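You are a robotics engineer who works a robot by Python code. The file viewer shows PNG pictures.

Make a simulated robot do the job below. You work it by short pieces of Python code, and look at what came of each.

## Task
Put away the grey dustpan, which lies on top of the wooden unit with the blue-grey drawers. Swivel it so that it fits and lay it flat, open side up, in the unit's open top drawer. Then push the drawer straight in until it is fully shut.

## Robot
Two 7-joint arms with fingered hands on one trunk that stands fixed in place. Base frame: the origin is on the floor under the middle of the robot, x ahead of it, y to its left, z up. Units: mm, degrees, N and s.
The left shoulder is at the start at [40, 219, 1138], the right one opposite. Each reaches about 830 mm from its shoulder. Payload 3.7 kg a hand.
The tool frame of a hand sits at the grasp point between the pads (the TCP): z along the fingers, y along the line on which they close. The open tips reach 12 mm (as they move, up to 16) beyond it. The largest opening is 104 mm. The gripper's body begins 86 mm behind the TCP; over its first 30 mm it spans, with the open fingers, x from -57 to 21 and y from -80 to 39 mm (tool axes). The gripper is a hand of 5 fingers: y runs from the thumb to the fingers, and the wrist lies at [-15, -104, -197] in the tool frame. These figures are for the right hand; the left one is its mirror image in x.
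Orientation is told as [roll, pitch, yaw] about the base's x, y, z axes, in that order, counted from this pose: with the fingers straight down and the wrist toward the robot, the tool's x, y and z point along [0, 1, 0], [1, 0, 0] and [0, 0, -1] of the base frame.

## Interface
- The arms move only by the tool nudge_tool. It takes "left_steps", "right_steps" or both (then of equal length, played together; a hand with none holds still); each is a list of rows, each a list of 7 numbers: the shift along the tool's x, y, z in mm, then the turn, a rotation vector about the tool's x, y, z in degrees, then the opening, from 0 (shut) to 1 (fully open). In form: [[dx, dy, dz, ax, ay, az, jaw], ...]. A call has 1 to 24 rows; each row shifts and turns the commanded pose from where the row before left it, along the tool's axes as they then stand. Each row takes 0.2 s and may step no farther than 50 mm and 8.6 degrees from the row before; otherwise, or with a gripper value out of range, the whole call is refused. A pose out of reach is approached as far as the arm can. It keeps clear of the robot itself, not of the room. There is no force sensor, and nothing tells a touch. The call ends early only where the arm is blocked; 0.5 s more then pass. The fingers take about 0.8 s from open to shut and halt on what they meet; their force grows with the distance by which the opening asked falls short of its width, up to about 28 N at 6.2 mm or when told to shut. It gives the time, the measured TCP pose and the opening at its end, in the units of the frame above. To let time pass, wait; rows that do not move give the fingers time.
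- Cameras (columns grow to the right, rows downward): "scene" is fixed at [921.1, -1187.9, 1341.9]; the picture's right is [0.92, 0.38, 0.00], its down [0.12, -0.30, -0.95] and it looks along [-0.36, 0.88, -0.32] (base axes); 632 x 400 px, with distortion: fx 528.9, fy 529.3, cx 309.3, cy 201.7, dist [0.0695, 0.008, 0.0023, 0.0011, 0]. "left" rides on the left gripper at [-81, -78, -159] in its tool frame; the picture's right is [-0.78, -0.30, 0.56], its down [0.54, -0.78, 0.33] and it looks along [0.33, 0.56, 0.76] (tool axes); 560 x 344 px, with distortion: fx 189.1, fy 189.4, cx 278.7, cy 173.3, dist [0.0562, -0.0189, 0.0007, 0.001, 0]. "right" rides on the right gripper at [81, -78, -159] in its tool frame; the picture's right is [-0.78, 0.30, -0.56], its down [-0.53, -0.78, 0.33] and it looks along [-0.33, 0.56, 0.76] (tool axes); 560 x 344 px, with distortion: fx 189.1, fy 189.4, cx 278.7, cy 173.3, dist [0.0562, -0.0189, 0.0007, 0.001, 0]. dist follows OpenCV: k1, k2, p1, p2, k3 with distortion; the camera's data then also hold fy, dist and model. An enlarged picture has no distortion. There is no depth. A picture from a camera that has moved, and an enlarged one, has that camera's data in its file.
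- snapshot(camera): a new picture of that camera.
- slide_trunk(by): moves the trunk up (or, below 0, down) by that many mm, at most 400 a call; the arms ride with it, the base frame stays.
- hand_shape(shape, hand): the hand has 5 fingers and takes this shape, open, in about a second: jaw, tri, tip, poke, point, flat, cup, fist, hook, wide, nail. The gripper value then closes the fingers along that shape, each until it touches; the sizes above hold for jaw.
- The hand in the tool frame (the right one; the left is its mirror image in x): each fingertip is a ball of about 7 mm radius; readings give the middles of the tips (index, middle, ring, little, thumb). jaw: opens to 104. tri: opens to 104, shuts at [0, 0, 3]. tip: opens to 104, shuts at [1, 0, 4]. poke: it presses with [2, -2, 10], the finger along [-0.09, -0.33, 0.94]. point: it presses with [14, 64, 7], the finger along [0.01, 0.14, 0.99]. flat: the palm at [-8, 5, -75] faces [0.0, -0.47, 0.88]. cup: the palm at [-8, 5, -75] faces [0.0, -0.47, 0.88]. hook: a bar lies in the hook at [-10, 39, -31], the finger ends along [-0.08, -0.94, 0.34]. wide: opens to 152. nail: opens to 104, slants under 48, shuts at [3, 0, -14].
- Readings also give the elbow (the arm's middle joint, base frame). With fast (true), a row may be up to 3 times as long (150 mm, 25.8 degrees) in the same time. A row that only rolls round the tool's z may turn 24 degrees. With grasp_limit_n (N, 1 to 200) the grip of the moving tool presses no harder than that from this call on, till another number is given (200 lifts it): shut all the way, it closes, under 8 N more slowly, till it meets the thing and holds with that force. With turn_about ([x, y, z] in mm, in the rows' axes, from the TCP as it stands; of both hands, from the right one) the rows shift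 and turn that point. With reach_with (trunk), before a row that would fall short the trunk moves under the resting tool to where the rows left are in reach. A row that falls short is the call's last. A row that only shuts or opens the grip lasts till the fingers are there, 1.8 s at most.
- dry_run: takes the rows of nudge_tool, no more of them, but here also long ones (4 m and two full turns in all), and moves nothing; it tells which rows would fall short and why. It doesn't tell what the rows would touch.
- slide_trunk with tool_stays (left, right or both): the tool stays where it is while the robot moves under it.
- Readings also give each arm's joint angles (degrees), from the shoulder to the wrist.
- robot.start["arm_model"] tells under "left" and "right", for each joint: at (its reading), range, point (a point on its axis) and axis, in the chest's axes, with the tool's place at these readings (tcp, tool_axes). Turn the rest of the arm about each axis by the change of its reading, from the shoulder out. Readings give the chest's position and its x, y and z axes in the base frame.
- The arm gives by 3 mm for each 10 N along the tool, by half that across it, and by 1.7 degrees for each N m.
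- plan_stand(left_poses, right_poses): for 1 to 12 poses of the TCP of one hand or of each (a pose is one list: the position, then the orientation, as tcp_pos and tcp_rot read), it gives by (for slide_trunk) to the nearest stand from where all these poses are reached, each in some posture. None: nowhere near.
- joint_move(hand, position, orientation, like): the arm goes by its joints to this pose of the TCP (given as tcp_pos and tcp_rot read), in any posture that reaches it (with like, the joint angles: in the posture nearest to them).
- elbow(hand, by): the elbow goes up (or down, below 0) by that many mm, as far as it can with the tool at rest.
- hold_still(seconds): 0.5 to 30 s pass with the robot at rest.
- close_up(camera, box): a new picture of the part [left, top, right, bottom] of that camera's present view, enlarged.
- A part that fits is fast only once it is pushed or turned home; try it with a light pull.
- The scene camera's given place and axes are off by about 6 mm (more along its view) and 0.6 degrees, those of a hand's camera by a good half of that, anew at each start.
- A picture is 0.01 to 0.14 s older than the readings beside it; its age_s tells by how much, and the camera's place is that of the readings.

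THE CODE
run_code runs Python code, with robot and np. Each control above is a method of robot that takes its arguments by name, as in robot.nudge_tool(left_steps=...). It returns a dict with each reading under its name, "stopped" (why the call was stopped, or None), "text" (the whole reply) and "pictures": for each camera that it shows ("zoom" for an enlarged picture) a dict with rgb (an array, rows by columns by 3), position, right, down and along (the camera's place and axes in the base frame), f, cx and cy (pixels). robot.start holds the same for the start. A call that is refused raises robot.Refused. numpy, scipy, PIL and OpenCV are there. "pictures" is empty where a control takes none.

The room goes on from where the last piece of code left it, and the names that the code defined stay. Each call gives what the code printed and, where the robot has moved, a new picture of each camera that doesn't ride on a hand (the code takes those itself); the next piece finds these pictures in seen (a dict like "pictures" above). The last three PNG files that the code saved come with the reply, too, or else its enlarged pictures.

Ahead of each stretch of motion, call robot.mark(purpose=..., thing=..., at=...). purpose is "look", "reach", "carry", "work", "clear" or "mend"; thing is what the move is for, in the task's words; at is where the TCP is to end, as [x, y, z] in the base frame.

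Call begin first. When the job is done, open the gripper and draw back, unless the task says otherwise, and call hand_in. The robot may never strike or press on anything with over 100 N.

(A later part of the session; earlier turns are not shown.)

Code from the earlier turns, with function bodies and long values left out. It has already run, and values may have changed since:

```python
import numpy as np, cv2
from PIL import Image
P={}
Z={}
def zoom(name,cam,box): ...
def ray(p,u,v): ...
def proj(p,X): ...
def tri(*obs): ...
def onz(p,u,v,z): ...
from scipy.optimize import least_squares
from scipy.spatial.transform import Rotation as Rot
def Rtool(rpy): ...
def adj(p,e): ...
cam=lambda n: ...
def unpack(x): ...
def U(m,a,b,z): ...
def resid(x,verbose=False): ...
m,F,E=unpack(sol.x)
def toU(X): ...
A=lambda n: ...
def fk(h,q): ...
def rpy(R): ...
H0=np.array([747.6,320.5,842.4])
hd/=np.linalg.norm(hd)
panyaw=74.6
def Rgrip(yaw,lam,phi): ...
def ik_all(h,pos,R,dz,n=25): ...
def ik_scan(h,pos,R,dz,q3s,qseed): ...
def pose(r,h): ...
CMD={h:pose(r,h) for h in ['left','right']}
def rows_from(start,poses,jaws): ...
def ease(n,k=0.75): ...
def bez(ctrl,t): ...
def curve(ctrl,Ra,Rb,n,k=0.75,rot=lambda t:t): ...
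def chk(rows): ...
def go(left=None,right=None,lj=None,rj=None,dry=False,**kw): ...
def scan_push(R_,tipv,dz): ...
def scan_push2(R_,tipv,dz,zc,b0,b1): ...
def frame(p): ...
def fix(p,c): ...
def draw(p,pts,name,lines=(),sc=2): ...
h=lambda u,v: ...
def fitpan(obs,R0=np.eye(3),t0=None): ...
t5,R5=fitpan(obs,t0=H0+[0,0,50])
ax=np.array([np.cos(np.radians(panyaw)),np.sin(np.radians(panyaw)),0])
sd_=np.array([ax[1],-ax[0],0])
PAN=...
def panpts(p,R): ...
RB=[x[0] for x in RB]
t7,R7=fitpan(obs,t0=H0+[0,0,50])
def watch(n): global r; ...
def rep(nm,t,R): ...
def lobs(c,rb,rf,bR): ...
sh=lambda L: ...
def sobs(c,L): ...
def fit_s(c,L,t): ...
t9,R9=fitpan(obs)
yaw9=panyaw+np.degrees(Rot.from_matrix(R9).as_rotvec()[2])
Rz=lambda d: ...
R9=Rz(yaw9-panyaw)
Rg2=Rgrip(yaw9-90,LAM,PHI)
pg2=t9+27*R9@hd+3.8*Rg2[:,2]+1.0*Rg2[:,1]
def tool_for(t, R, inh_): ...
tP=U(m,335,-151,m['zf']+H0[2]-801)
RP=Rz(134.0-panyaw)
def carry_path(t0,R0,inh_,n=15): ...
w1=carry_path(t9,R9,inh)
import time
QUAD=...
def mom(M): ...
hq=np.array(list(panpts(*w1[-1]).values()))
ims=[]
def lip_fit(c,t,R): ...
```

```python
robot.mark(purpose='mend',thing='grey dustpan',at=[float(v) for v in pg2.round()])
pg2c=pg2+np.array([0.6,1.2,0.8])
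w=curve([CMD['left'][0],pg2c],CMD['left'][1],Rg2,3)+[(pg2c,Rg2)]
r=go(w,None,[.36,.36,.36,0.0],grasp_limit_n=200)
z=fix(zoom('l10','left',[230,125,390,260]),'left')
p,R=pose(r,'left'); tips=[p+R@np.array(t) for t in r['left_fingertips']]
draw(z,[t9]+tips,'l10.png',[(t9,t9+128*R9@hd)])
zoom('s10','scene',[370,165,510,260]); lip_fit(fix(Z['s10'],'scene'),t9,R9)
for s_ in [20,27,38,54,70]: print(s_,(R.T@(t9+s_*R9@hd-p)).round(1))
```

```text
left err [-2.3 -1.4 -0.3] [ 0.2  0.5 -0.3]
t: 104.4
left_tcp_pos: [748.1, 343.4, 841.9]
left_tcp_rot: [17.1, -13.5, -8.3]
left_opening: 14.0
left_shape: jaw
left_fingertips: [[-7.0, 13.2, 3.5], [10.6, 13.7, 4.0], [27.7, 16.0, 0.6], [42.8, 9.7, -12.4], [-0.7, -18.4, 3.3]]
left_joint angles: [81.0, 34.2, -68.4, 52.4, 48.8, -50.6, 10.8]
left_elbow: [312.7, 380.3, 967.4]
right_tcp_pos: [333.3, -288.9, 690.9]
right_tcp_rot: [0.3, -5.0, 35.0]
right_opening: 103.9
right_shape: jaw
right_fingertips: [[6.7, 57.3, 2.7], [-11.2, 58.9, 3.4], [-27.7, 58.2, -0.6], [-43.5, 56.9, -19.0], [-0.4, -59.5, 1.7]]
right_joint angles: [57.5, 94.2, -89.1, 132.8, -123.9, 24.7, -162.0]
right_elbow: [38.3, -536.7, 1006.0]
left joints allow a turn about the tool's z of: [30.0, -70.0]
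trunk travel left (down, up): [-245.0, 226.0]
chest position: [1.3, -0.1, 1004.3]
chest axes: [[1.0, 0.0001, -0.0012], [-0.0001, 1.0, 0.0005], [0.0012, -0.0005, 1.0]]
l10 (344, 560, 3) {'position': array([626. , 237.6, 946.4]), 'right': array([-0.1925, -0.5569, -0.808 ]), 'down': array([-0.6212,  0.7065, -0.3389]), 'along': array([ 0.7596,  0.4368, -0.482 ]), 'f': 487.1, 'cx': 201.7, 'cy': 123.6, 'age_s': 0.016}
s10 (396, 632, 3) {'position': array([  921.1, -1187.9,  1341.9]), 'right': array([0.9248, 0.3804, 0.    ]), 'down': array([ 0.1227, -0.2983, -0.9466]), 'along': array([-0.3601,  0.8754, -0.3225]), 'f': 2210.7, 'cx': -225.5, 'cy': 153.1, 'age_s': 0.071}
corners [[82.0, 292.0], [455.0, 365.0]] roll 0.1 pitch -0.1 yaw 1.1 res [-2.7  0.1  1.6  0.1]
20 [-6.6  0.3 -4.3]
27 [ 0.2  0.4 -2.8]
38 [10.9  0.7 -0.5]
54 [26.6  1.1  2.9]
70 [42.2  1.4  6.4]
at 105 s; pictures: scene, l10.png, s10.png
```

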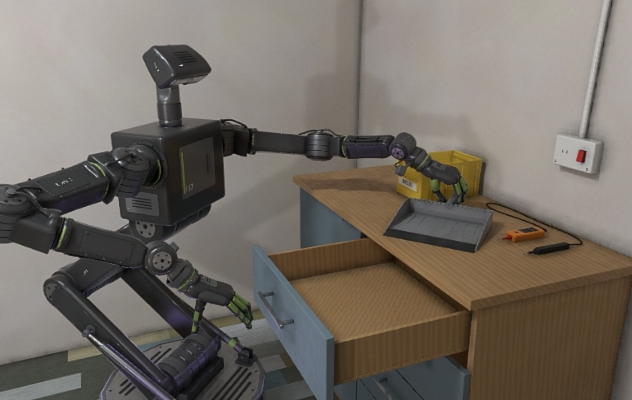

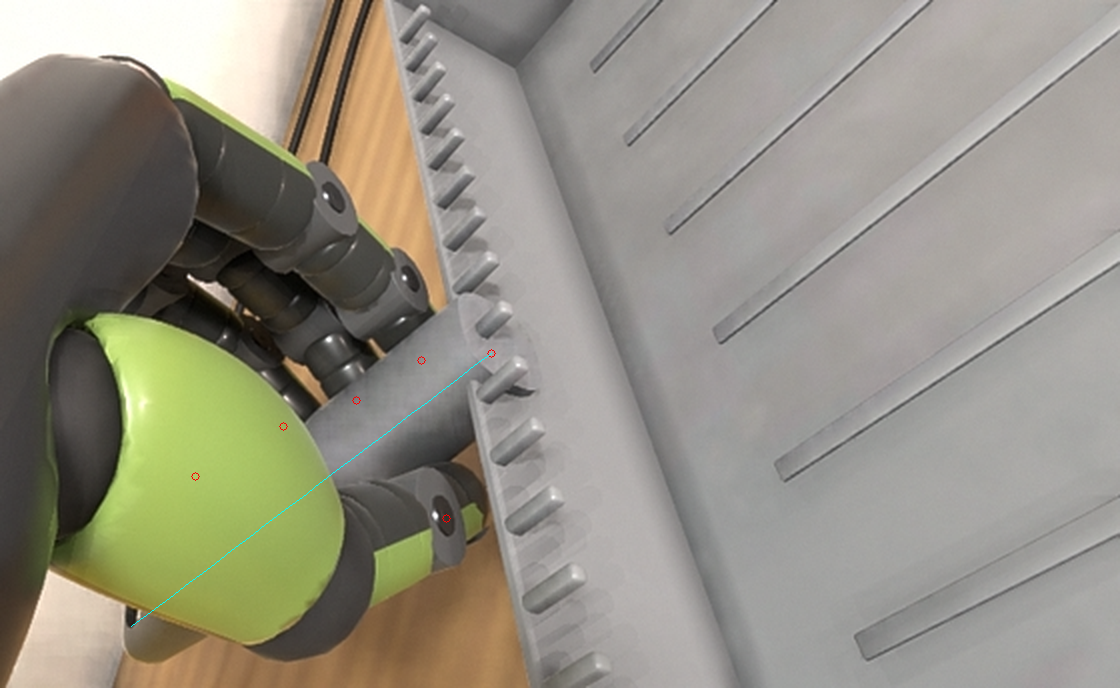

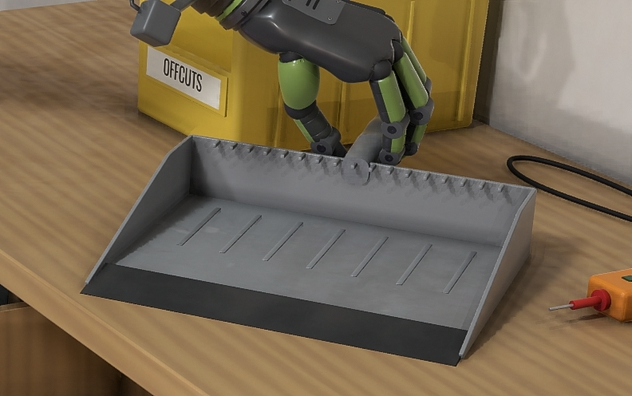

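```python
zz=robot.close_up(camera='scene',box=[370,165,510,260])['pictures']['zoom']
tA,RA,ok,d=lip_fit(fix(zz,'scene'),t9,R9)
assert ok and abs(d[2])<5
RA=Rz(yaw9+d[2]-panyaw); tA=t9+27*R9@hd-27*RA@hd
pc,Rc_=CMD['left']; pm_,_=pose(r,'left')
inh=(Rc_.T@(tA-pm_),Rc_.T@RA)
w1=carry_path(tA,RA,inh); pl=tool_for(tP,RP,inh)
print(chk(rows_from(CMD['left'],w1,[0]*len(w1))))
t=robot.dry_run(left_steps=rows_from(CMD['left'],w1+curve([w1[-1][0],pl[0]],w1[-1][1],pl[1],8),[0]*23))['text']; assert t.startswith('every'),t
robot.mark(purpose='carry',thing='grey dustpan',at=[float(v) for v in pl[0].round()])
r=go(w1,None,0.)
Z['s11']=robot.close_up(camera='scene',box=[265,180,475,330])['pictures']['zoom']
p,R=pose(r,'left')
tB,RB_,ok,d=lip_fit(fix(Z['s11'],'scene'),p+R@inh[0],R@inh[1])
P['left11']=robot.snapshot(camera='left')['pictures']['left']
lowered=False
if ok and not r['stopped'] and np.linalg.norm(p-w1[-1][0])<6 and abs(d[0])<12 and -5<d[1]<18 and abs(d[2])<9:
    inh=(R.T@(tB-p),R.T@RB_)
    RT=Rot.from_rotvec(np.radians(0.4*d[0])*RP@ax).as_matrix()@RP
    pl=tool_for(tP+[0,0,1.5],RT,inh); a0,Ra=CMD['left']
    w2=curve([a0,np.r_[pl[0][:2],a0[2]-25],np.r_[pl[0][:2],a0[2]-70],pl[0]],Ra,pl[1],9,0.85,lambda s:min(1,s/0.28))
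    if chk(rows_from(CMD['left'],w2,[0]*9))[1]<8.5:
        r=go(w2,None,0.); lowered=True
print('lowered',lowered)
Image.fromarray(Z['s11']['rgb']).save('s11.png')
P['left12']=robot.snapshot(camera='left')['pictures']['left']
Image.fromarray(np.vstack([P['left11']['rgb'],P['left12']['rgb']])).resize((1120,1376),Image.LANCZOS).save('l.png')
zoom('s12','scene',[245,215,475,365])
```

```text
corners [[82.0, 293.0], [456.0, 365.0]] roll -0.0 pitch -0.0 yaw 1.2 res [-2.2  0.1  1.3  0.1]
(np.float64(45.4), np.float64(6.2))
left err [-0.7 -2.7 -0.9] [0.4 0.4 0.2]
t: 112.0
left_tcp_pos: [497.3, -7.4, 886.0]
left_tcp_rot: [17.6, -14.0, 42.9]
left_opening: 12.6
left_shape: jaw
left_fingertips: [[-6.2, 12.0, 4.0], [11.1, 13.3, 2.6], [27.0, 12.8, 0.5], [42.0, 9.1, -11.6], [-1.3, -17.9, 3.5]]
left_joint angles: [109.3, -11.5, -107.5, 70.8, 77.5, -115.9, 110.6]
left_elbow: [331.1, 138.4, 1104.6]
right_tcp_pos: [334.9, -288.3, 692.8]
right_tcp_rot: [0.2, -4.9, 34.8]
right_opening: 103.9
right_shape: jaw
right_fingertips: [[6.7, 57.3, 2.7], [-11.2, 58.9, 3.4], [-27.7, 58.2, -0.6], [-43.5, 56.9, -19.0], [-0.4, -59.5, 1.7]]
right_joint angles: [57.3, 93.7, -89.6, 132.6, -125.6, 24.5, -160.7]
right_elbow: [37.7, -535.6, 1007.0]
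left joints allow a turn about the tool's z of: [180.0, -20.0]
trunk travel left (down, up): [-245.0, 226.0]
chest position: [0.6, -2.5, 1008.9]
chest axes: [[1.0, 0.0, -0.0011], [0.0, 1.0, 0.0025], [0.0011, -0.0025, 1.0]]
corners [[221.0, 298.0], [465.0, 219.0]] roll -4.5 pitch 6.1 yaw 3.5 res [-0.9 -0.1  3.   0.7]
left err [-2.7 -0.3  0.9] [-0.2  0.1  0.1]
t: 114.5
left_tcp_pos: [495.3, -5.3, 699.2]
left_tcp_rot: [10.6, -11.3, 40.7]
left_opening: 12.6
left_shape: jaw
left_fingertips: [[-6.2, 12.0, 4.0], [11.1, 13.3, 2.6], [28.1, 14.3, 1.1], [41.2, 10.1, -13.0], [0.0, -17.6, 2.8]]
left_joint angles: [77.7, -5.8, -100.8, 74.7, 44.7, -112.4, 117.5]
left_elbow: [345.3, 169.4, 939.0]
right_tcp_pos: [334.9, -288.4, 692.9]
right_tcp_rot: [0.2, -4.9, 34.8]
right_opening: 103.9
right_shape: jaw
right_fingertips: [[6.7, 57.3, 2.7], [-11.2, 58.9, 3.4], [-27.7, 58.2, -0.6], [-43.5, 56.9, -19.0], [-0.4, -59.5, 1.7]]
right_joint angles: [63.7, 93.8, -95.8, 132.6, -125.1, 24.8, -161.4]
right_elbow: [40.0, -534.2, 1009.6]
left joints allow a turn about the tool's z of: [190.0, -40.0]
trunk travel left (down, up): [-245.0, 226.0]
chest position: [0.5, -2.3, 1008.8]
chest axes: [[1.0, 0.0, -0.001], [0.0, 1.0, 0.0023], [0.001, -0.0023, 1.0]]
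lowered True
s12 (396, 632, 3) {'position': array([  921.1, -1187.9,  1341.9]), 'right': array([0.9248, 0.3804, 0.    ]), 'down': array([ 0.1227, -0.2983, -0.9466]), 'along': array([-0.3601,  0.8754, -0.3225]), 'f': 1409.3, 'cx': 182.6, 'cy': -35.0, 'age_s': 0.112}
at 115 s; pictures: scene, s11.png, l.png, s12.png
```

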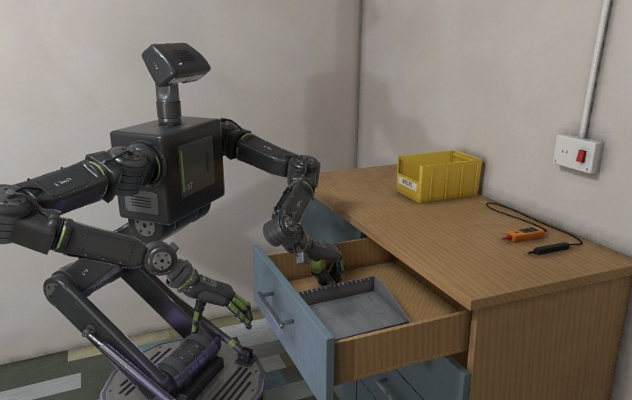

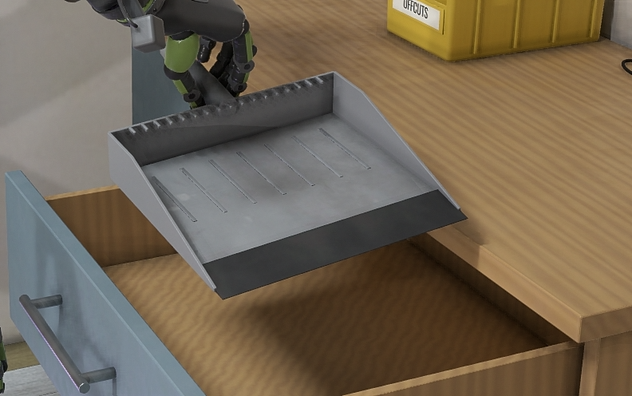

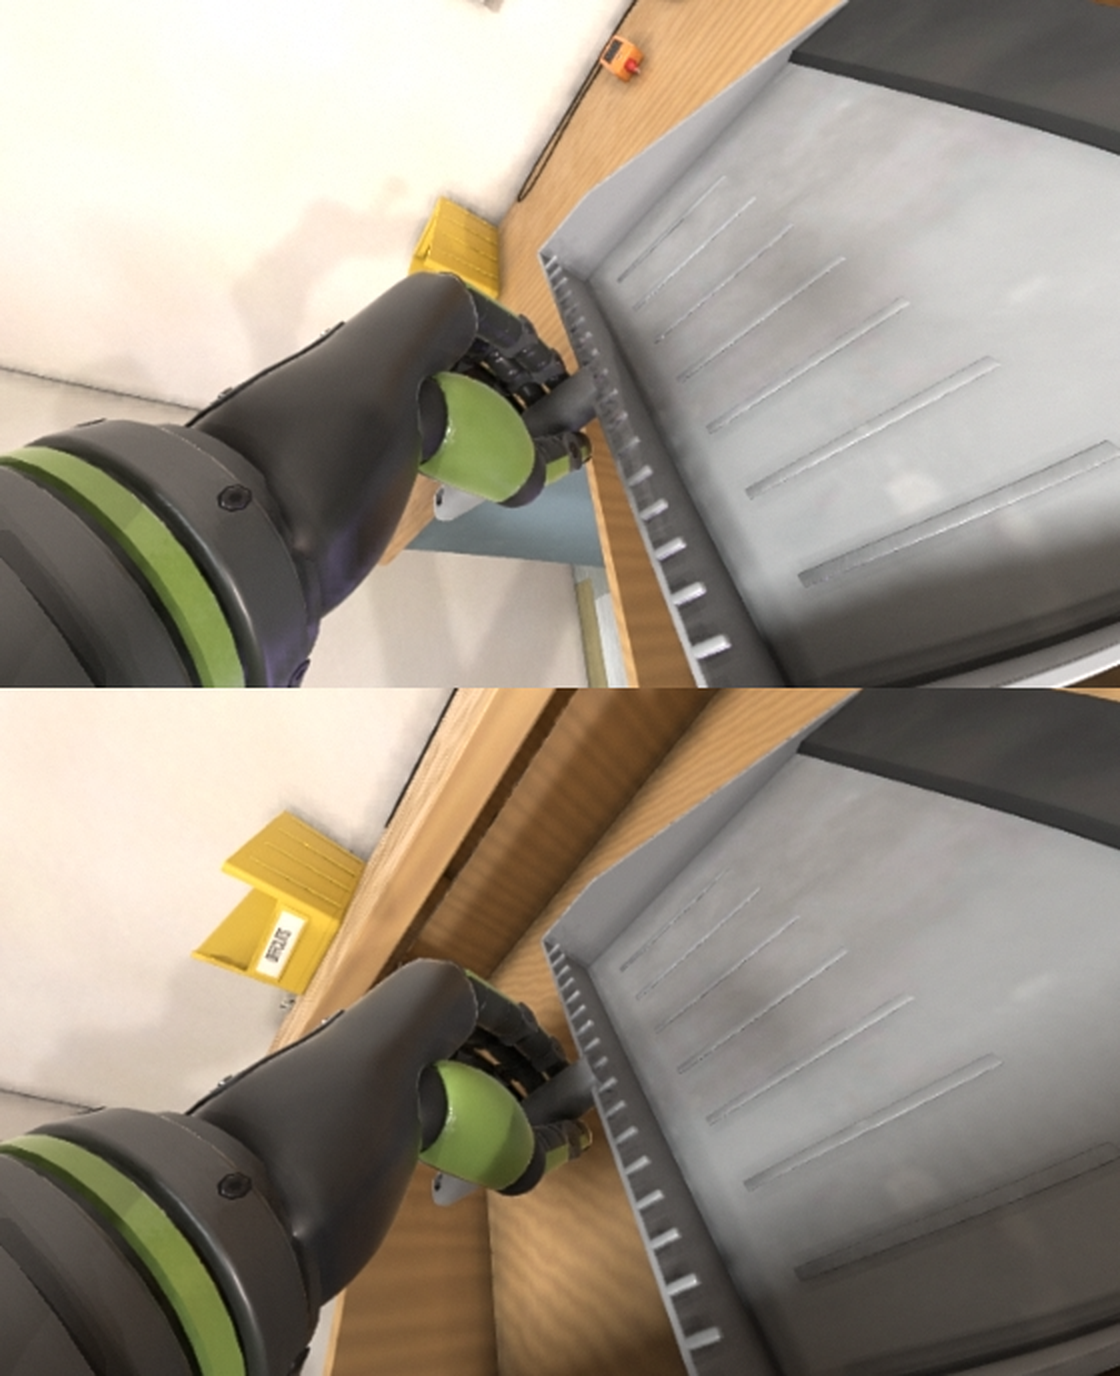

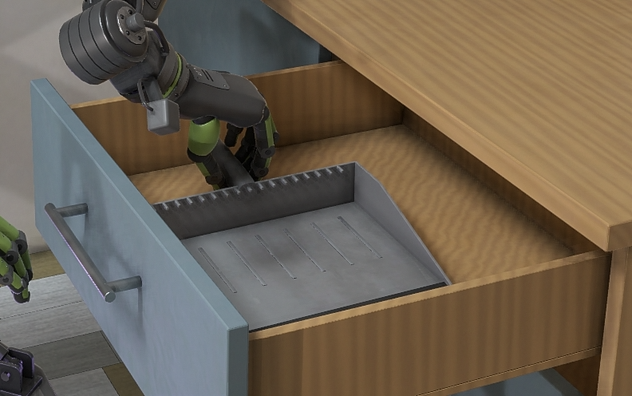

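```python
c12=fix(P['left12'],'left'); s12=fix(Z['s12'],'scene')
obs=lobs(c12,sh([(622,969),(638,997),(657,1031),(680,1071),(709,1121),(747,1185),(798,1272)]),sh([(845,952),(911,998),(998,1059)]),(541,941-688))+[(c12,F['hole'],h(438,1187-688),1.5),(s12,F['bR'],(356,162),1.5)]
t12,R12=fitpan(obs,R0=RP,t0=tP)
rv=np.degrees(Rot.from_matrix(R12@RP.T).as_rotvec()); print('roll',rv@RP@ax,'pitch',rv@RP@sd_,'yaw',rv[2])
print({k:toU(R12@(X-H0)+t12).tolist() for k,X in PAN.items()})
P['left13']=robot.snapshot(camera='left')['pictures']['left']
Image.fromarray(P['left13']['rgb']).resize((1120,688),Image.LANCZOS).save('l.png')
zoom('s13','scene',[290,255,430,345])
```

```text
res [-0.8  0.8 -0.1 -0.  -0.3 -0.2 -0.1 -0.7 -0.1 -0.1  0.3 -0.   1.   1.1
 -0.2 -0.2 -0.2 -0.6 -0.3  0.9  0.1 -0.5  0.3 -1.1  0.2  1.1]
roll -1.661259092411344 pitch 0.582700908211703 yaw -0.09495028687429696
{'lipL': [125.5, -276.2, 651.2], 'lipR': [122.2, -35.0, 658.5], 'bL': [339.3, -274.4, 699.8], 'bR': [335.1, -34.0, 706.8], 'bL0': [339.8, -273.0, 652.5], 'bR0': [335.5, -32.6, 659.5], 'tip': [462.3, -150.9, 709.6]}
s13 (396, 632, 3) {'position': array([  921.1, -1187.9,  1341.9]), 'right': array([0.9248, 0.3804, 0.    ]), 'down': array([ 0.1227, -0.2983, -0.9466]), 'along': array([-0.3601,  0.8754, -0.3225]), 'f': 2342.5, 'cx': 92.8, 'cy': -234.3, 'age_s': 0.108}
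at 119 s; pictures: l.png, s13.png
```

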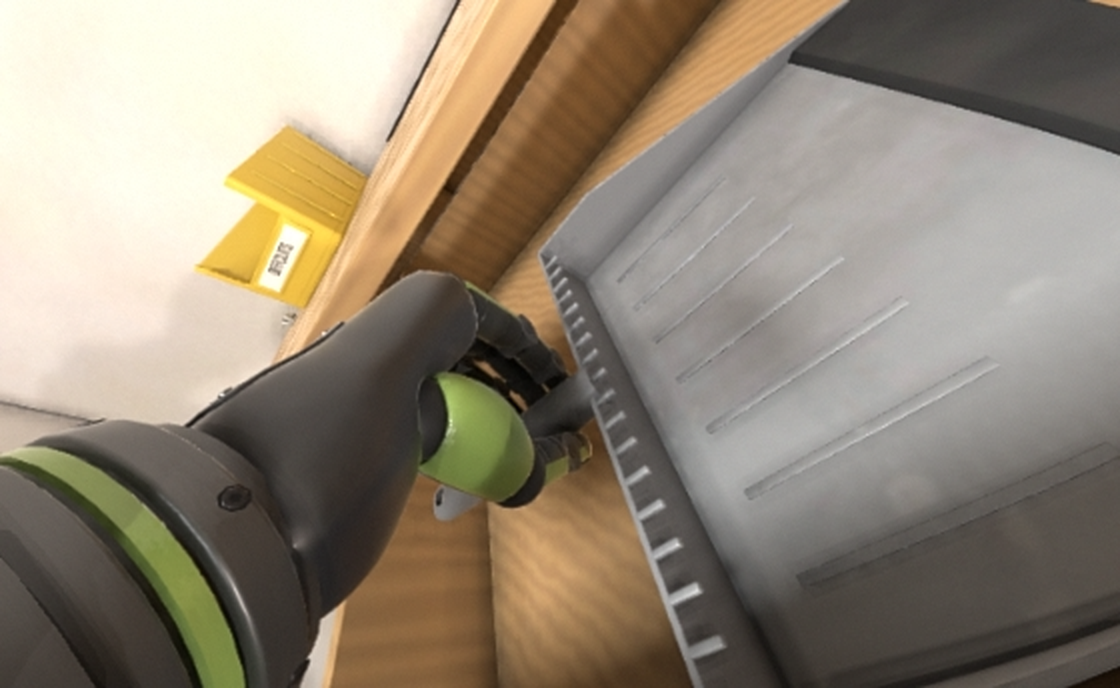

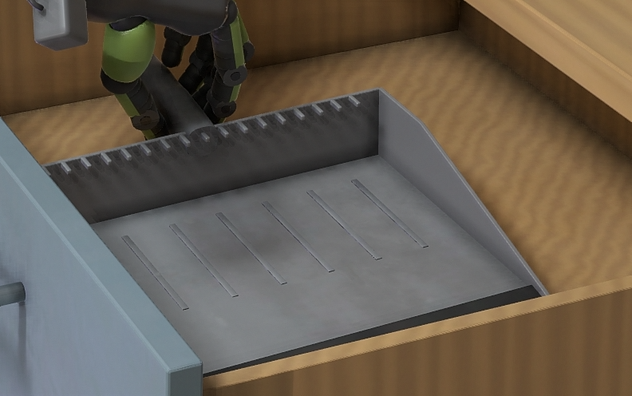

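```python
print(P['left12']['position'],P['left13']['position'],P['left12']['along'],P['left13']['along'])
c13=fix(P['left13'],'left'); s13=fix(Z['s13'],'scene')
obs=lobs(c13,[(619,282),(636,309),(656,341),(678,381),(708,431),(747,496),(799,583)],[(842,259),(906,301),(995,362)],(540,254))+[(c13,F['hole'],h(439,501),1.5),(s13,F['bR'],(381,89),1.5)]
obs+=[(s13,X,uv,2.) for X,uv in zip(RB[:6],[(355,180),(310,191),(265,202),(219,213),(172,225),(124,236)])]
t13,R13=fitpan(obs,R0=RP,t0=tP)
rv=np.degrees(Rot.from_matrix(R13@RP.T).as_rotvec()); print('roll',rv@RP@ax,'pitch',rv@RP@sd_,'yaw',rv[2])
print({k:toU(R13@(X-H0)+t13).tolist() for k,X in PAN.items()})
def on_plane(c,u,v,axis,val):
    o,d=ray(c,u,v); a0=toU(o); a1=toU(o+500*d); s=(val-a0[axis])/(a1[axis]-a0[axis]); return (a0+s*(a1-a0)).round(1)
print('left wall foot',on_plane(c13,*h(489,520),0,m['aL']),on_plane(c13,*h(497,685),0,m['aL']))
print('back wall foot',on_plane(c13,*h(720,0),1,117),on_plane(c13,*h(497,283),1,117))
print('scene corner',on_plane(s13,461,31,0,m['aL']),on_plane(s13,5,114,0,m['aL']))
r=robot.hold_still(seconds=.5); print(r['left_tcp_pos'],r['left_tcp_rot'],CMD['left'][0].round(1),rpy(CMD['left'][1]))
```

```text
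[ 486.5 -156.5  821.2] [ 486.2 -156.7  820.6] [ 0.2099  0.7987 -0.564 ] [ 0.2111  0.8016 -0.5593]
res [-1.  -0.1 -0.8 -0.6 -1.4  0.  -0.5 -0.7 -0.8 -0.2 -0.5 -0.7  0.4  0.7
 -1.2 -1.1  0.4 -0.2  0.3  0.7 -1.5 -0.6 -0.4 -0.7 -0.7  0.9 -0.7  1.2
  0.1  1.5 -0.5  1.1 -0.1  1.  -0.2  0.4  0.3  0.4]
roll -1.7937238892793501 pitch -0.2529704299244441 yaw 0.47211411714898904
{'lipL': [124.6, -273.9, 656.4], 'lipR': [123.8, -32.8, 664.3], 'bL': [339.2, -274.3, 701.9], 'bR': [337.3, -33.9, 709.5], 'bL0': [338.9, -272.8, 654.6], 'bR0': [337.1, -32.4, 662.1], 'tip': [463.4, -152.1, 710.1]}
left wall foot [ 493.1 -138.7  652.1] [ 493.1 -229.   653.9]
back wall foot [131.  117.  653.6] [444.5 117.  652.4]
scene corner [493.1 119.6 654.3] [ 493.1 -217.3  656.5]
[494.8, -6.5, 698.3] [10.9, -11.7, 40.5] [498.   -5.  698.3] [ 10.7 -11.5  40.6]
at 123 s; pictures: scene
```

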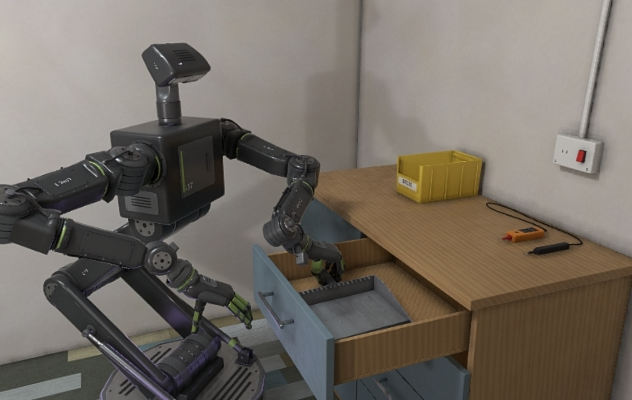

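```python
a0,Ra=CMD['left']; a1=a0+[0,0,-4.5]
robot.mark(purpose='carry',thing='grey dustpan',at=[float(v) for v in a1.round()])
rest=np.array([500,160,940.]); Rrest=Rtool([0,-5,10])
w3=[(a1,Ra)]+curve([a1,a1+[0,0,150],a1+[0,40,230],rest],Ra,Rrest,12,0.8,lambda s:max(0,(s-0.12)/0.88))
t=robot.dry_run(left_steps=rows_from(CMD['left'],w3,[.45]*13))['text']; print(t,chk(rows_from(CMD['left'],w3,[.45]*13))); assert t.startswith('every')
r=go([(a0+[0,0,-3],Ra),(a1,Ra)],None,0.)
robot.mark(purpose='clear',thing='grey dustpan',at=[float(v) for v in rest])
r=go(w3,None,[.45,.45,.45,.45]+list(np.linspace(.5,1,9)))
P['left14']=robot.snapshot(camera='left')['pictures']['left']
Image.fromarray(P['left14']['rgb']).resize((1120,688),Image.LANCZOS).save('l.png')
P['right14']=robot.snapshot(camera='right')['pictures']['right']
Image.fromarray(P['right14']['rgb']).resize((1120,688),Image.LANCZOS).save('r.png')
zoom('s14','scene',[215,235,475,400])
```

```text
every row is in reach
left fingertips at the last pose, as now bent (base frame): [[512.0, 157.0, 937.0], [509.0, 171.0, 938.0], [506.0, 189.0, 941.0], [498.0, 203.0, 953.0], [480.0, 156.0, 935.0]] (np.float64(38.5), np.float64(4.5))
left err [-3.3 -1.6  1.4] [0.  0.1 0.1]
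t: 124.0
left_tcp_pos: [494.7, -6.6, 695.2]
left_tcp_rot: [10.8, -11.5, 40.6]
left_opening: 12.5
left_shape: jaw
left_fingertips: [[-5.4, 13.1, 3.7], [9.8, 13.3, 2.8], [28.0, 12.8, 0.4], [43.0, 9.5, -12.5], [0.0, -17.6, 2.8]]
left_joint angles: [77.2, -5.9, -101.2, 74.2, 44.2, -112.0, 117.5]
left_elbow: [344.0, 165.2, 935.3]
right_tcp_pos: [334.8, -288.3, 692.9]
right_tcp_rot: [0.2, -4.9, 34.8]
right_opening: 103.9
right_shape: jaw
right_fingertips: [[6.7, 57.3, 2.7], [-11.2, 58.9, 3.4], [-27.7, 58.2, -0.6], [-43.5, 56.9, -19.0], [-0.4, -59.5, 1.7]]
right_joint angles: [63.6, 93.8, -95.7, 132.6, -125.1, 24.8, -161.4]
right_elbow: [40.0, -534.2, 1009.6]
left joints allow a turn about the tool's z of: [190.0, -40.0]
trunk travel left (down, up): [-245.0, 226.0]
chest position: [0.3, -2.3, 1008.8]
chest axes: [[1.0, 0.0, -0.0008], [0.0, 1.0, 0.0023], [0.0008, -0.0023, 1.0]]
left err [-2.8  0.3 -0.6] [ 0.1 -0.4  0. ]
t: 128.5
left_tcp_pos: [497.2, 160.3, 939.4]
left_tcp_rot: [0.0, -5.4, 10.0]
left_opening: 98.6
left_shape: jaw
left_fingertips: [[-6.2, 58.4, 3.4], [11.2, 58.9, 4.6], [26.7, 59.6, 1.0], [41.6, 54.1, -17.6], [-0.7, -59.8, 1.4]]
left_joint angles: [114.0, 43.7, -95.2, 115.2, 68.7, -86.4, 81.5]
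left_elbow: [261.6, 424.7, 1103.1]
right_tcp_pos: [333.9, -289.2, 691.0]
right_tcp_rot: [0.2, -5.0, 34.8]
right_opening: 103.9
right_shape: jaw
right_fingertips: [[6.7, 57.3, 2.7], [-11.2, 58.9, 3.4], [-27.7, 58.2, -0.6], [-43.5, 56.9, -19.0], [-0.4, -59.5, 1.7]]
right_joint angles: [64.5, 93.9, -96.6, 132.5, -124.7, 24.7, -161.9]
right_elbow: [37.5, -537.8, 1008.3]
left joints allow a turn about the tool's z of: [210.0, -130.0]
trunk travel left (down, up): [-245.0, 226.0]
chest position: [1.1, -0.8, 1006.7]
chest axes: [[1.0, 0.0, -0.0004], [0.0, 1.0, 0.0008], [0.0004, -0.0008, 1.0]]
s14 (396, 632, 3) {'position': array([  921.1, -1187.9,  1341.9]), 'right': array([0.9248, 0.3804, 0.    ]), 'down': array([ 0.1227, -0.2983, -0.9466]), 'along': array([-0.3601,  0.8754, -0.3225]), 'f': 1285.6, 'cx': 230.5, 'cy': -80.0, 'age_s': 0.067}
at 129 s; pictures: scene, l.png, r.png, s14.png
```

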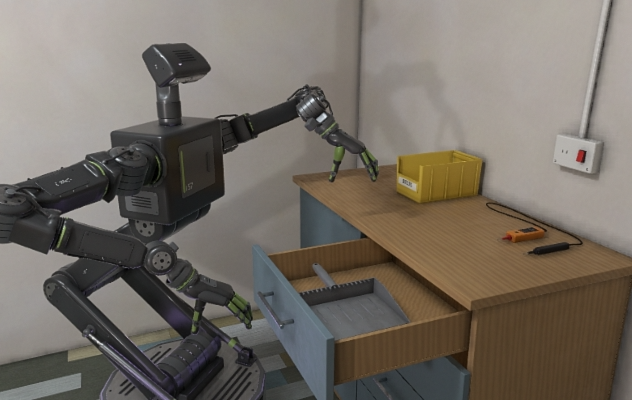

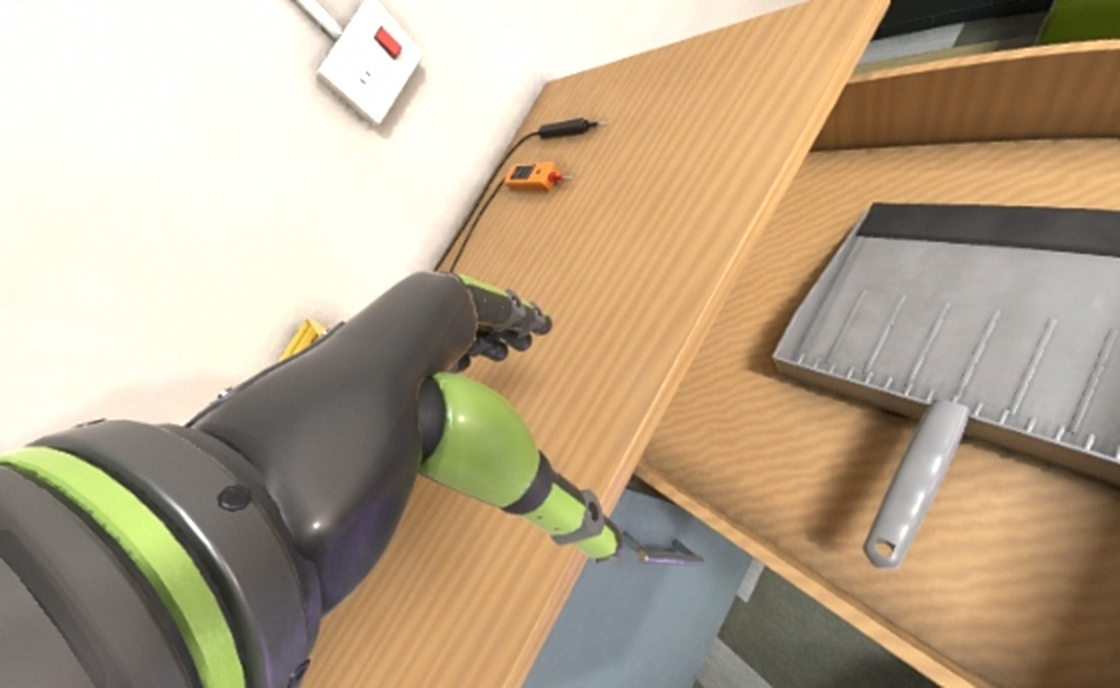

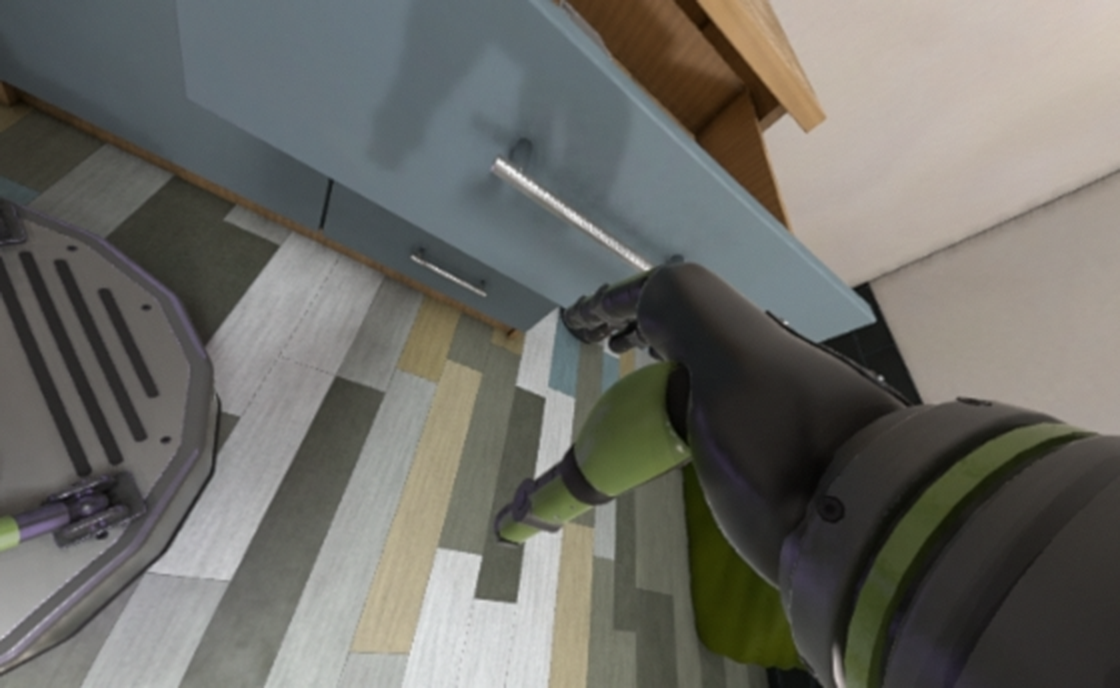

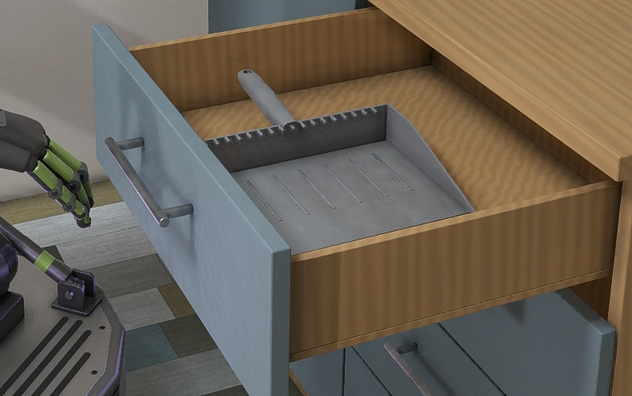

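```python
c14=fix(P['left14'],'left'); r14=fix(P['right14'],'right'); s14=fix(Z['s14'],'scene')
print('hole',toU(tri((c14,*h(884,549)),(s14,246,72))[0]),'bR',toU(tri((c14,*h(773,358)),(s14,389,104))[0]))
print('bar left end',tri((r14,*h(496,165)),(s14,108,141)), toU(tri((r14,*h(496,165)),(s14,108,141))[0]))
print('lower front corner',on_plane(s14,603,337,0,m['aFR']),on_plane(s14,615,332,0,m['aFR']),'top drawer',on_plane(s14,273,253,0,m['aFR']),on_plane(s14,290,249,0,m['aFR']))
print('lower handle post',on_plane(s14,414,346,0,335))
zoom('s15','scene',[420,290,500,400])
zoom('s16','scene',[205,275,305,345])
ub=np.array([np.cos(np.radians(m['th'])),np.sin(np.radians(m['th'])),0])
a0,Ra=CMD['right']
w=curve([a0,a0+365*ub],Ra,Ra,20)
print(robot.dry_run(right_steps=rows_from(CMD['right'],w,[1]*20))['text'])
p,R=pose(r,'right'); print([toU(p+R@np.array(t)).tolist() for t in r['right_fingertips']])
```

```text
hole [ 450.1 -155.   714. ] bR [338.2 -32.9 701.4]
bar left end (array([ 363.4, -155.4,  714.2]), [1.8, 1.8]) [ 350.6 -351.8  714.2]
lower front corner [ 21.7  21.2 598.6] [ 21.7  34.6 600.4] top drawer [  21.7 -316.6  772.9] [  21.7 -301.9  773. ]
lower handle post [335.   14.7 373.8]
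s15 (396, 632, 3) {'position': array([  921.1, -1187.9,  1341.9]), 'right': array([0.9248, 0.3804, 0.    ]), 'down': array([ 0.1227, -0.2983, -0.9466]), 'along': array([-0.3601,  0.8754, -0.3225]), 'f': 1936.6, 'cx': -228.3, 'cy': -318.4, 'age_s': 0.067}
s16 (396, 632, 3) {'position': array([  921.1, -1187.9,  1341.9]), 'right': array([0.9248, 0.3804, 0.    ]), 'down': array([ 0.1227, -0.2983, -0.9466]), 'along': array([-0.3601,  0.8754, -0.3225]), 'f': 3018.8, 'cx': 624.6, 'cy': -416.2, 'age_s': 0.103}
every row is in reach
right fingertips at the last pose, as now bent (base frame): [[637.0, 8.0, 694.0], [648.0, -6.0, 693.0], [657.0, -20.0, 697.0], [663.0, -34.0, 716.0], [545.0, -64.0, 685.0]]
[[273.2, -409.5, 693.3], [255.3, -411.0, 692.7], [239.2, -414.9, 696.6], [224.1, -420.5, 714.7], [286.6, -525.4, 684.1]]
at 133 s; pictures: scene, s15.png, s16.png
```

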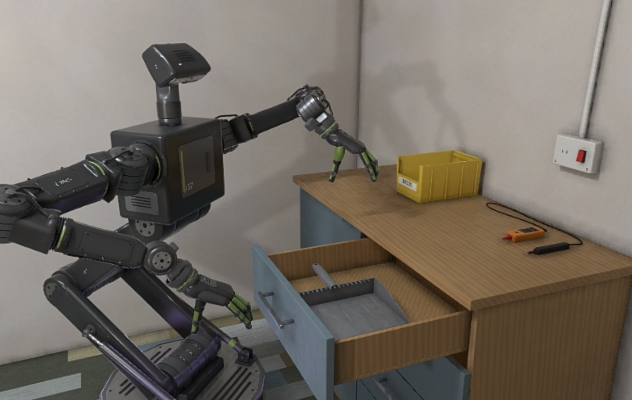

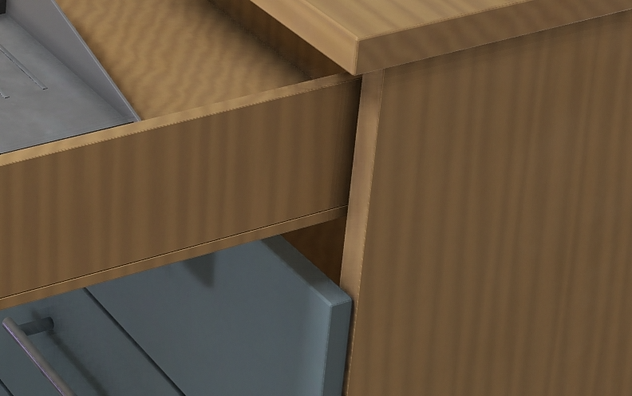

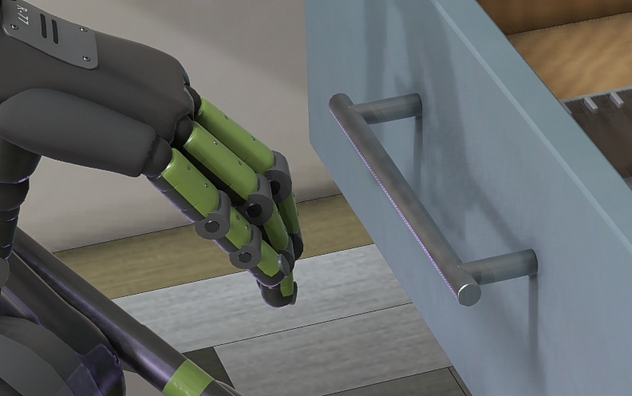

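```python
w=curve([a0,a0+395*ub],Ra,Ra,22)
t=robot.dry_run(right_steps=rows_from(CMD['right'],w,[1]*22))['text']; print(t); assert t.startswith('every')
robot.mark(purpose='work',thing='top drawer',at=[float(v) for v in (a0+383*ub).round()])
ss=np.cumsum([10,13,13,12,12,15,18,21,23,24,24,24,24,24,23,21,19,17,14,11,8,4]); ss=ss*372/ss[-1]
w=[(a0+s_*ub,Ra) for s_ in ss]
r=go(None,w,None,1.0)
zoom('s17','scene',[430,285,500,400])
zoom('s18','scene',[300,215,500,400])
P['left17']=robot.snapshot(camera='left')['pictures']['left']
Image.fromarray(P['left17']['rgb']).resize((1120,688),Image.LANCZOS).save('l.png')
```

```text
every row is in reach
right fingertips at the last pose, as now bent (base frame): [[658.0, 29.0, 695.0], [669.0, 16.0, 694.0], [678.0, 2.0, 698.0], [684.0, -13.0, 716.0], [566.0, -43.0, 685.0]]
right err [-0.2 -0.4 -0.9] [-0.1  0.4 -0.3]
t: 141.3
left_tcp_pos: [498.4, 159.7, 939.9]
left_tcp_rot: [0.0, -5.3, 10.0]
left_opening: 98.6
left_shape: jaw
left_fingertips: [[-6.2, 58.4, 3.4], [11.2, 58.9, 4.6], [26.7, 59.6, 1.0], [43.3, 55.4, -17.6], [-0.7, -59.8, 1.4]]
left_joint angles: [113.9, 43.8, -95.2, 115.4, 68.6, -86.4, 81.6]
left_elbow: [261.6, 424.7, 1103.1]
right_tcp_pos: [597.4, -26.5, 690.9]
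right_tcp_rot: [0.2, -4.6, 34.7]
right_opening: 103.5
right_shape: jaw
right_fingertips: [[6.7, 57.3, 2.7], [-11.2, 57.8, 3.7], [-27.7, 58.2, -0.6], [-43.5, 56.9, -19.0], [-0.4, -59.5, 1.7]]
right_joint angles: [73.4, 24.8, -87.9, 79.3, -123.3, 44.1, -150.3]
right_elbow: [323.6, -336.5, 923.9]
right joints allow a turn about the tool's z of: [120.0, -10.0]
trunk travel left (down, up): [-245.0, 226.0]
chest position: [1.9, -0.1, 1007.3]
chest axes: [[1.0, 0.0, -0.0018], [0.0, 1.0, -0.0003], [0.0018, 0.0003, 1.0]]
s17 (396, 632, 3) {'position': array([  921.1, -1187.9,  1341.9]), 'right': array([0.9248, 0.3804, 0.    ]), 'down': array([ 0.1227, -0.2983, -0.9466]), 'along': array([-0.3601,  0.8754, -0.3225]), 'f': 1854.9, 'cx': -222.6, 'cy': -288.0, 'age_s': 0.053}
s18 (396, 632, 3) {'position': array([  921.1, -1187.9,  1341.9]), 'right': array([0.9248, 0.3804, 0.    ]), 'down': array([ 0.1227, -0.2983, -0.9466]), 'along': array([-0.3601,  0.8754, -0.3225]), 'f': 1145.3, 'cx': 121.6, 'cy': -28.3, 'age_s': 0.08}
at 142 s; pictures: scene, s17.png, s18.png, l.png
```

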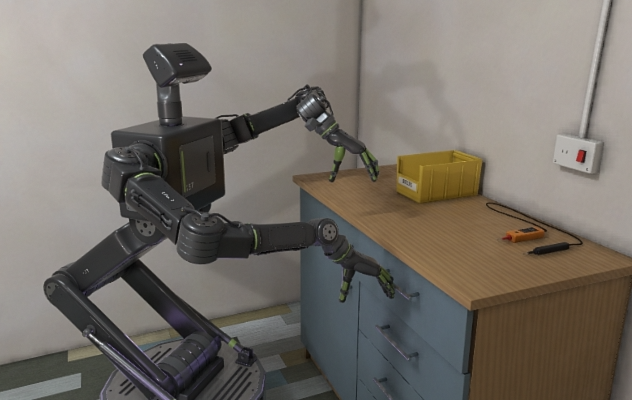

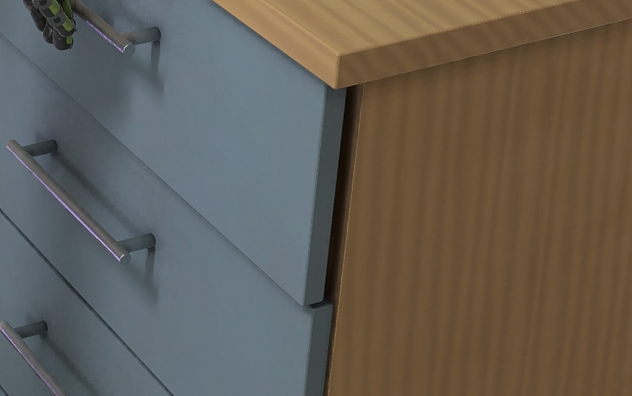

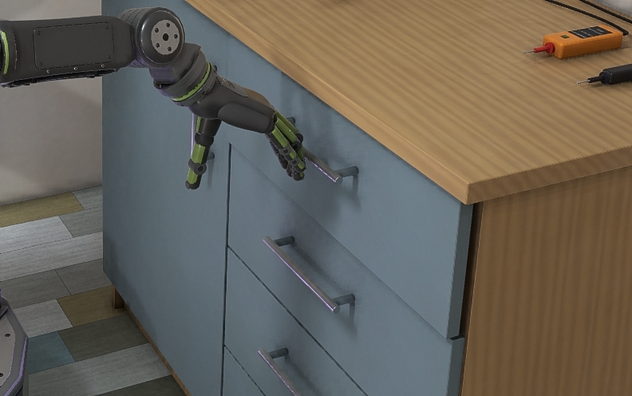

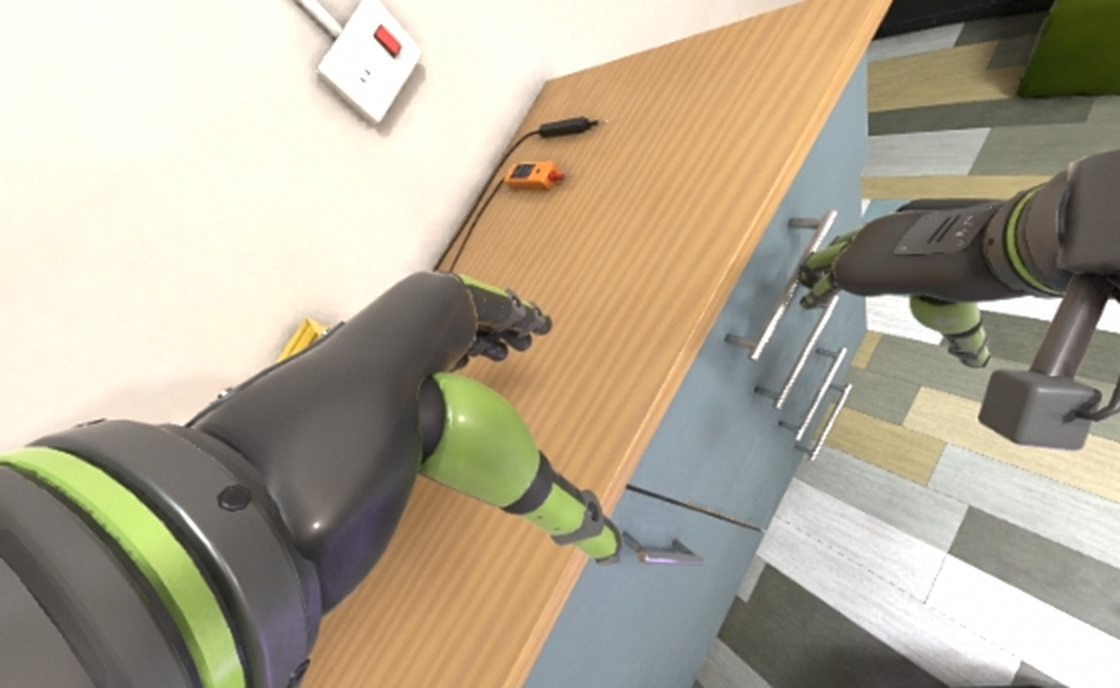

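```python
w=[(a0+s_*ub,Ra) for s_ in [376,380,383,384]]
r=go(None,w,None,1.0)
zoom('s19','scene',[430,285,500,400])
zoom('s20','scene',[445,350,495,390])
```

```text
right err [-1.2 -0.5 -0.6] [ 0.1  0.2 -0.3]
t: 146.4
left_tcp_pos: [498.0, 159.2, 940.3]
left_tcp_rot: [0.0, -5.4, 10.0]
left_opening: 98.6
left_shape: jaw
left_fingertips: [[-6.2, 58.4, 3.4], [11.2, 58.9, 4.6], [26.7, 59.6, 1.0], [43.3, 55.4, -17.6], [-0.7, -59.8, 1.4]]
left_joint angles: [113.9, 43.8, -95.2, 115.4, 68.6, -86.4, 81.6]
left_elbow: [261.6, 424.7, 1103.1]
right_tcp_pos: [604.9, -18.2, 691.2]
right_tcp_rot: [0.2, -4.9, 34.7]
right_opening: 103.6
right_shape: jaw
right_fingertips: [[6.7, 57.3, 2.7], [-11.1, 57.7, 4.3], [-27.7, 58.2, -0.6], [-43.5, 56.9, -19.0], [-0.4, -59.5, 1.7]]
right_joint angles: [73.6, 22.7, -87.9, 76.4, -122.6, 43.7, -151.3]
right_elbow: [327.1, -321.3, 926.6]
right joints allow a turn about the tool's z of: [110.0, -10.0]
trunk travel left (down, up): [-245.0, 226.0]
chest position: [1.3, -0.4, 1007.4]
chest axes: [[1.0, -0.0002, -0.0011], [0.0002, 1.0, 0.0001], [0.0011, -0.0001, 1.0]]
s19 (396, 632, 3) {'position': array([  921.1, -1187.9,  1341.9]), 'right': array([0.9248, 0.3804, 0.    ]), 'down': array([ 0.1227, -0.2983, -0.9466]), 'along': array([-0.3601,  0.8754, -0.3225]), 'f': 1854.9, 'cx': -222.6, 'cy': -288.0, 'age_s': 0.109}
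s20 (396, 632, 3) {'position': array([  921.1, -1187.9,  1341.9]), 'right': array([0.9248, 0.3804, 0.    ]), 'down': array([ 0.1227, -0.2983, -0.9466]), 'along': array([-0.3601,  0.8754, -0.3225]), 'f': 5303.0, 'cx': -1269.3, 'cy': -1460.2, 'age_s': 0.069}
at 147 s; pictures: scene, s19.png, s20.png
```

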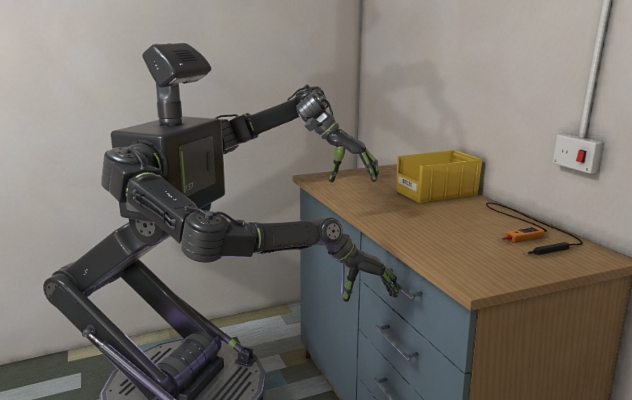

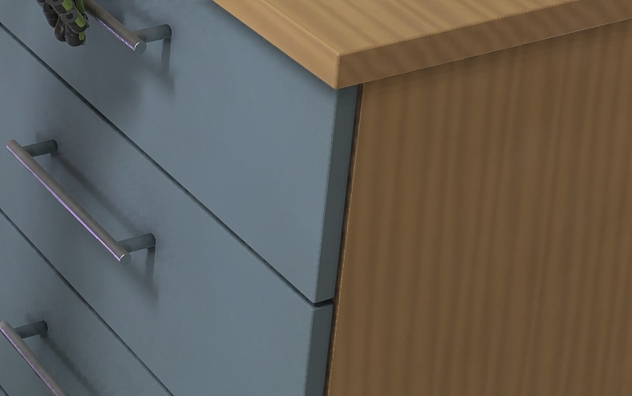

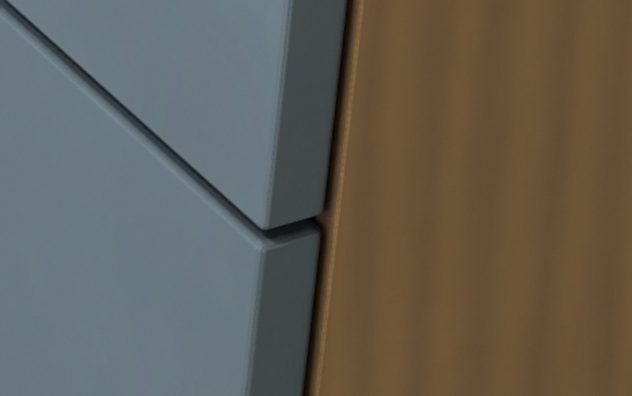

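```python
b0=CMD['right'][0]; b1=b0-140*ub+[0,0,30]
robot.mark(purpose='clear',thing='top drawer',at=[float(v) for v in b1.round()])
r=go(None,curve([b0,b0-70*ub,b1],Ra,Ra,7),None,1.0)
robot.hold_still(seconds=1.5)
zoom('s21','scene',[445,350,495,390])
zoom('s22','scene',[290,130,632,400])
```

```text
right err [-0.5 -0.1 -1.1] [ 0.1  0.2 -0.1]
t: 148.6
left_tcp_pos: [498.6, 159.4, 939.8]
left_tcp_rot: [0.0, -5.3, 10.0]
left_opening: 98.6
left_shape: jaw
left_fingertips: [[-6.2, 58.4, 3.4], [11.2, 58.9, 4.6], [26.7, 59.6, 1.0], [43.3, 55.4, -17.6], [-0.7, -59.8, 1.4]]
left_joint angles: [113.9, 43.8, -95.1, 115.3, 68.6, -86.4, 81.6]
left_elbow: [261.6, 424.3, 1105.9]
right_tcp_pos: [506.4, -116.5, 720.7]
right_tcp_rot: [0.2, -4.9, 34.9]
right_opening: 103.8
right_shape: jaw
right_fingertips: [[6.7, 57.3, 2.7], [-10.1, 60.5, 4.3], [-27.7, 58.2, -0.6], [-43.5, 56.9, -19.0], [-0.4, -59.5, 1.7]]
right_joint angles: [73.2, 48.5, -87.1, 108.9, -126.8, 47.8, -144.1]
right_elbow: [256.7, -442.7, 941.6]
right joints allow a turn about the tool's z of: [340.0, -10.0]
trunk travel left (down, up): [-245.0, 226.0]
chest position: [1.8, -0.3, 1007.4]
chest axes: [[1.0, 0.0, -0.0016], [0.0, 1.0, 0.0], [0.0016, 0.0, 1.0]]
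s21 (396, 632, 3) {'position': array([  921.1, -1187.9,  1341.9]), 'right': array([0.9248, 0.3804, 0.    ]), 'down': array([ 0.1227, -0.2983, -0.9466]), 'along': array([-0.3601,  0.8754, -0.3225]), 'f': 5303.0, 'cx': -1269.3, 'cy': -1460.2, 'age_s': 0.069}
s22 (396, 632, 3) {'position': array([  921.1, -1187.9,  1341.9]), 'right': array([0.9248, 0.3804, 0.    ]), 'down': array([ 0.1227, -0.2983, -0.9466]), 'along': array([-0.3601,  0.8754, -0.3225]), 'f': 783.0, 'cx': 158.7, 'cy': 105.9, 'age_s': 0.095}
at 150 s; pictures: scene, s21.png, s22.png
```

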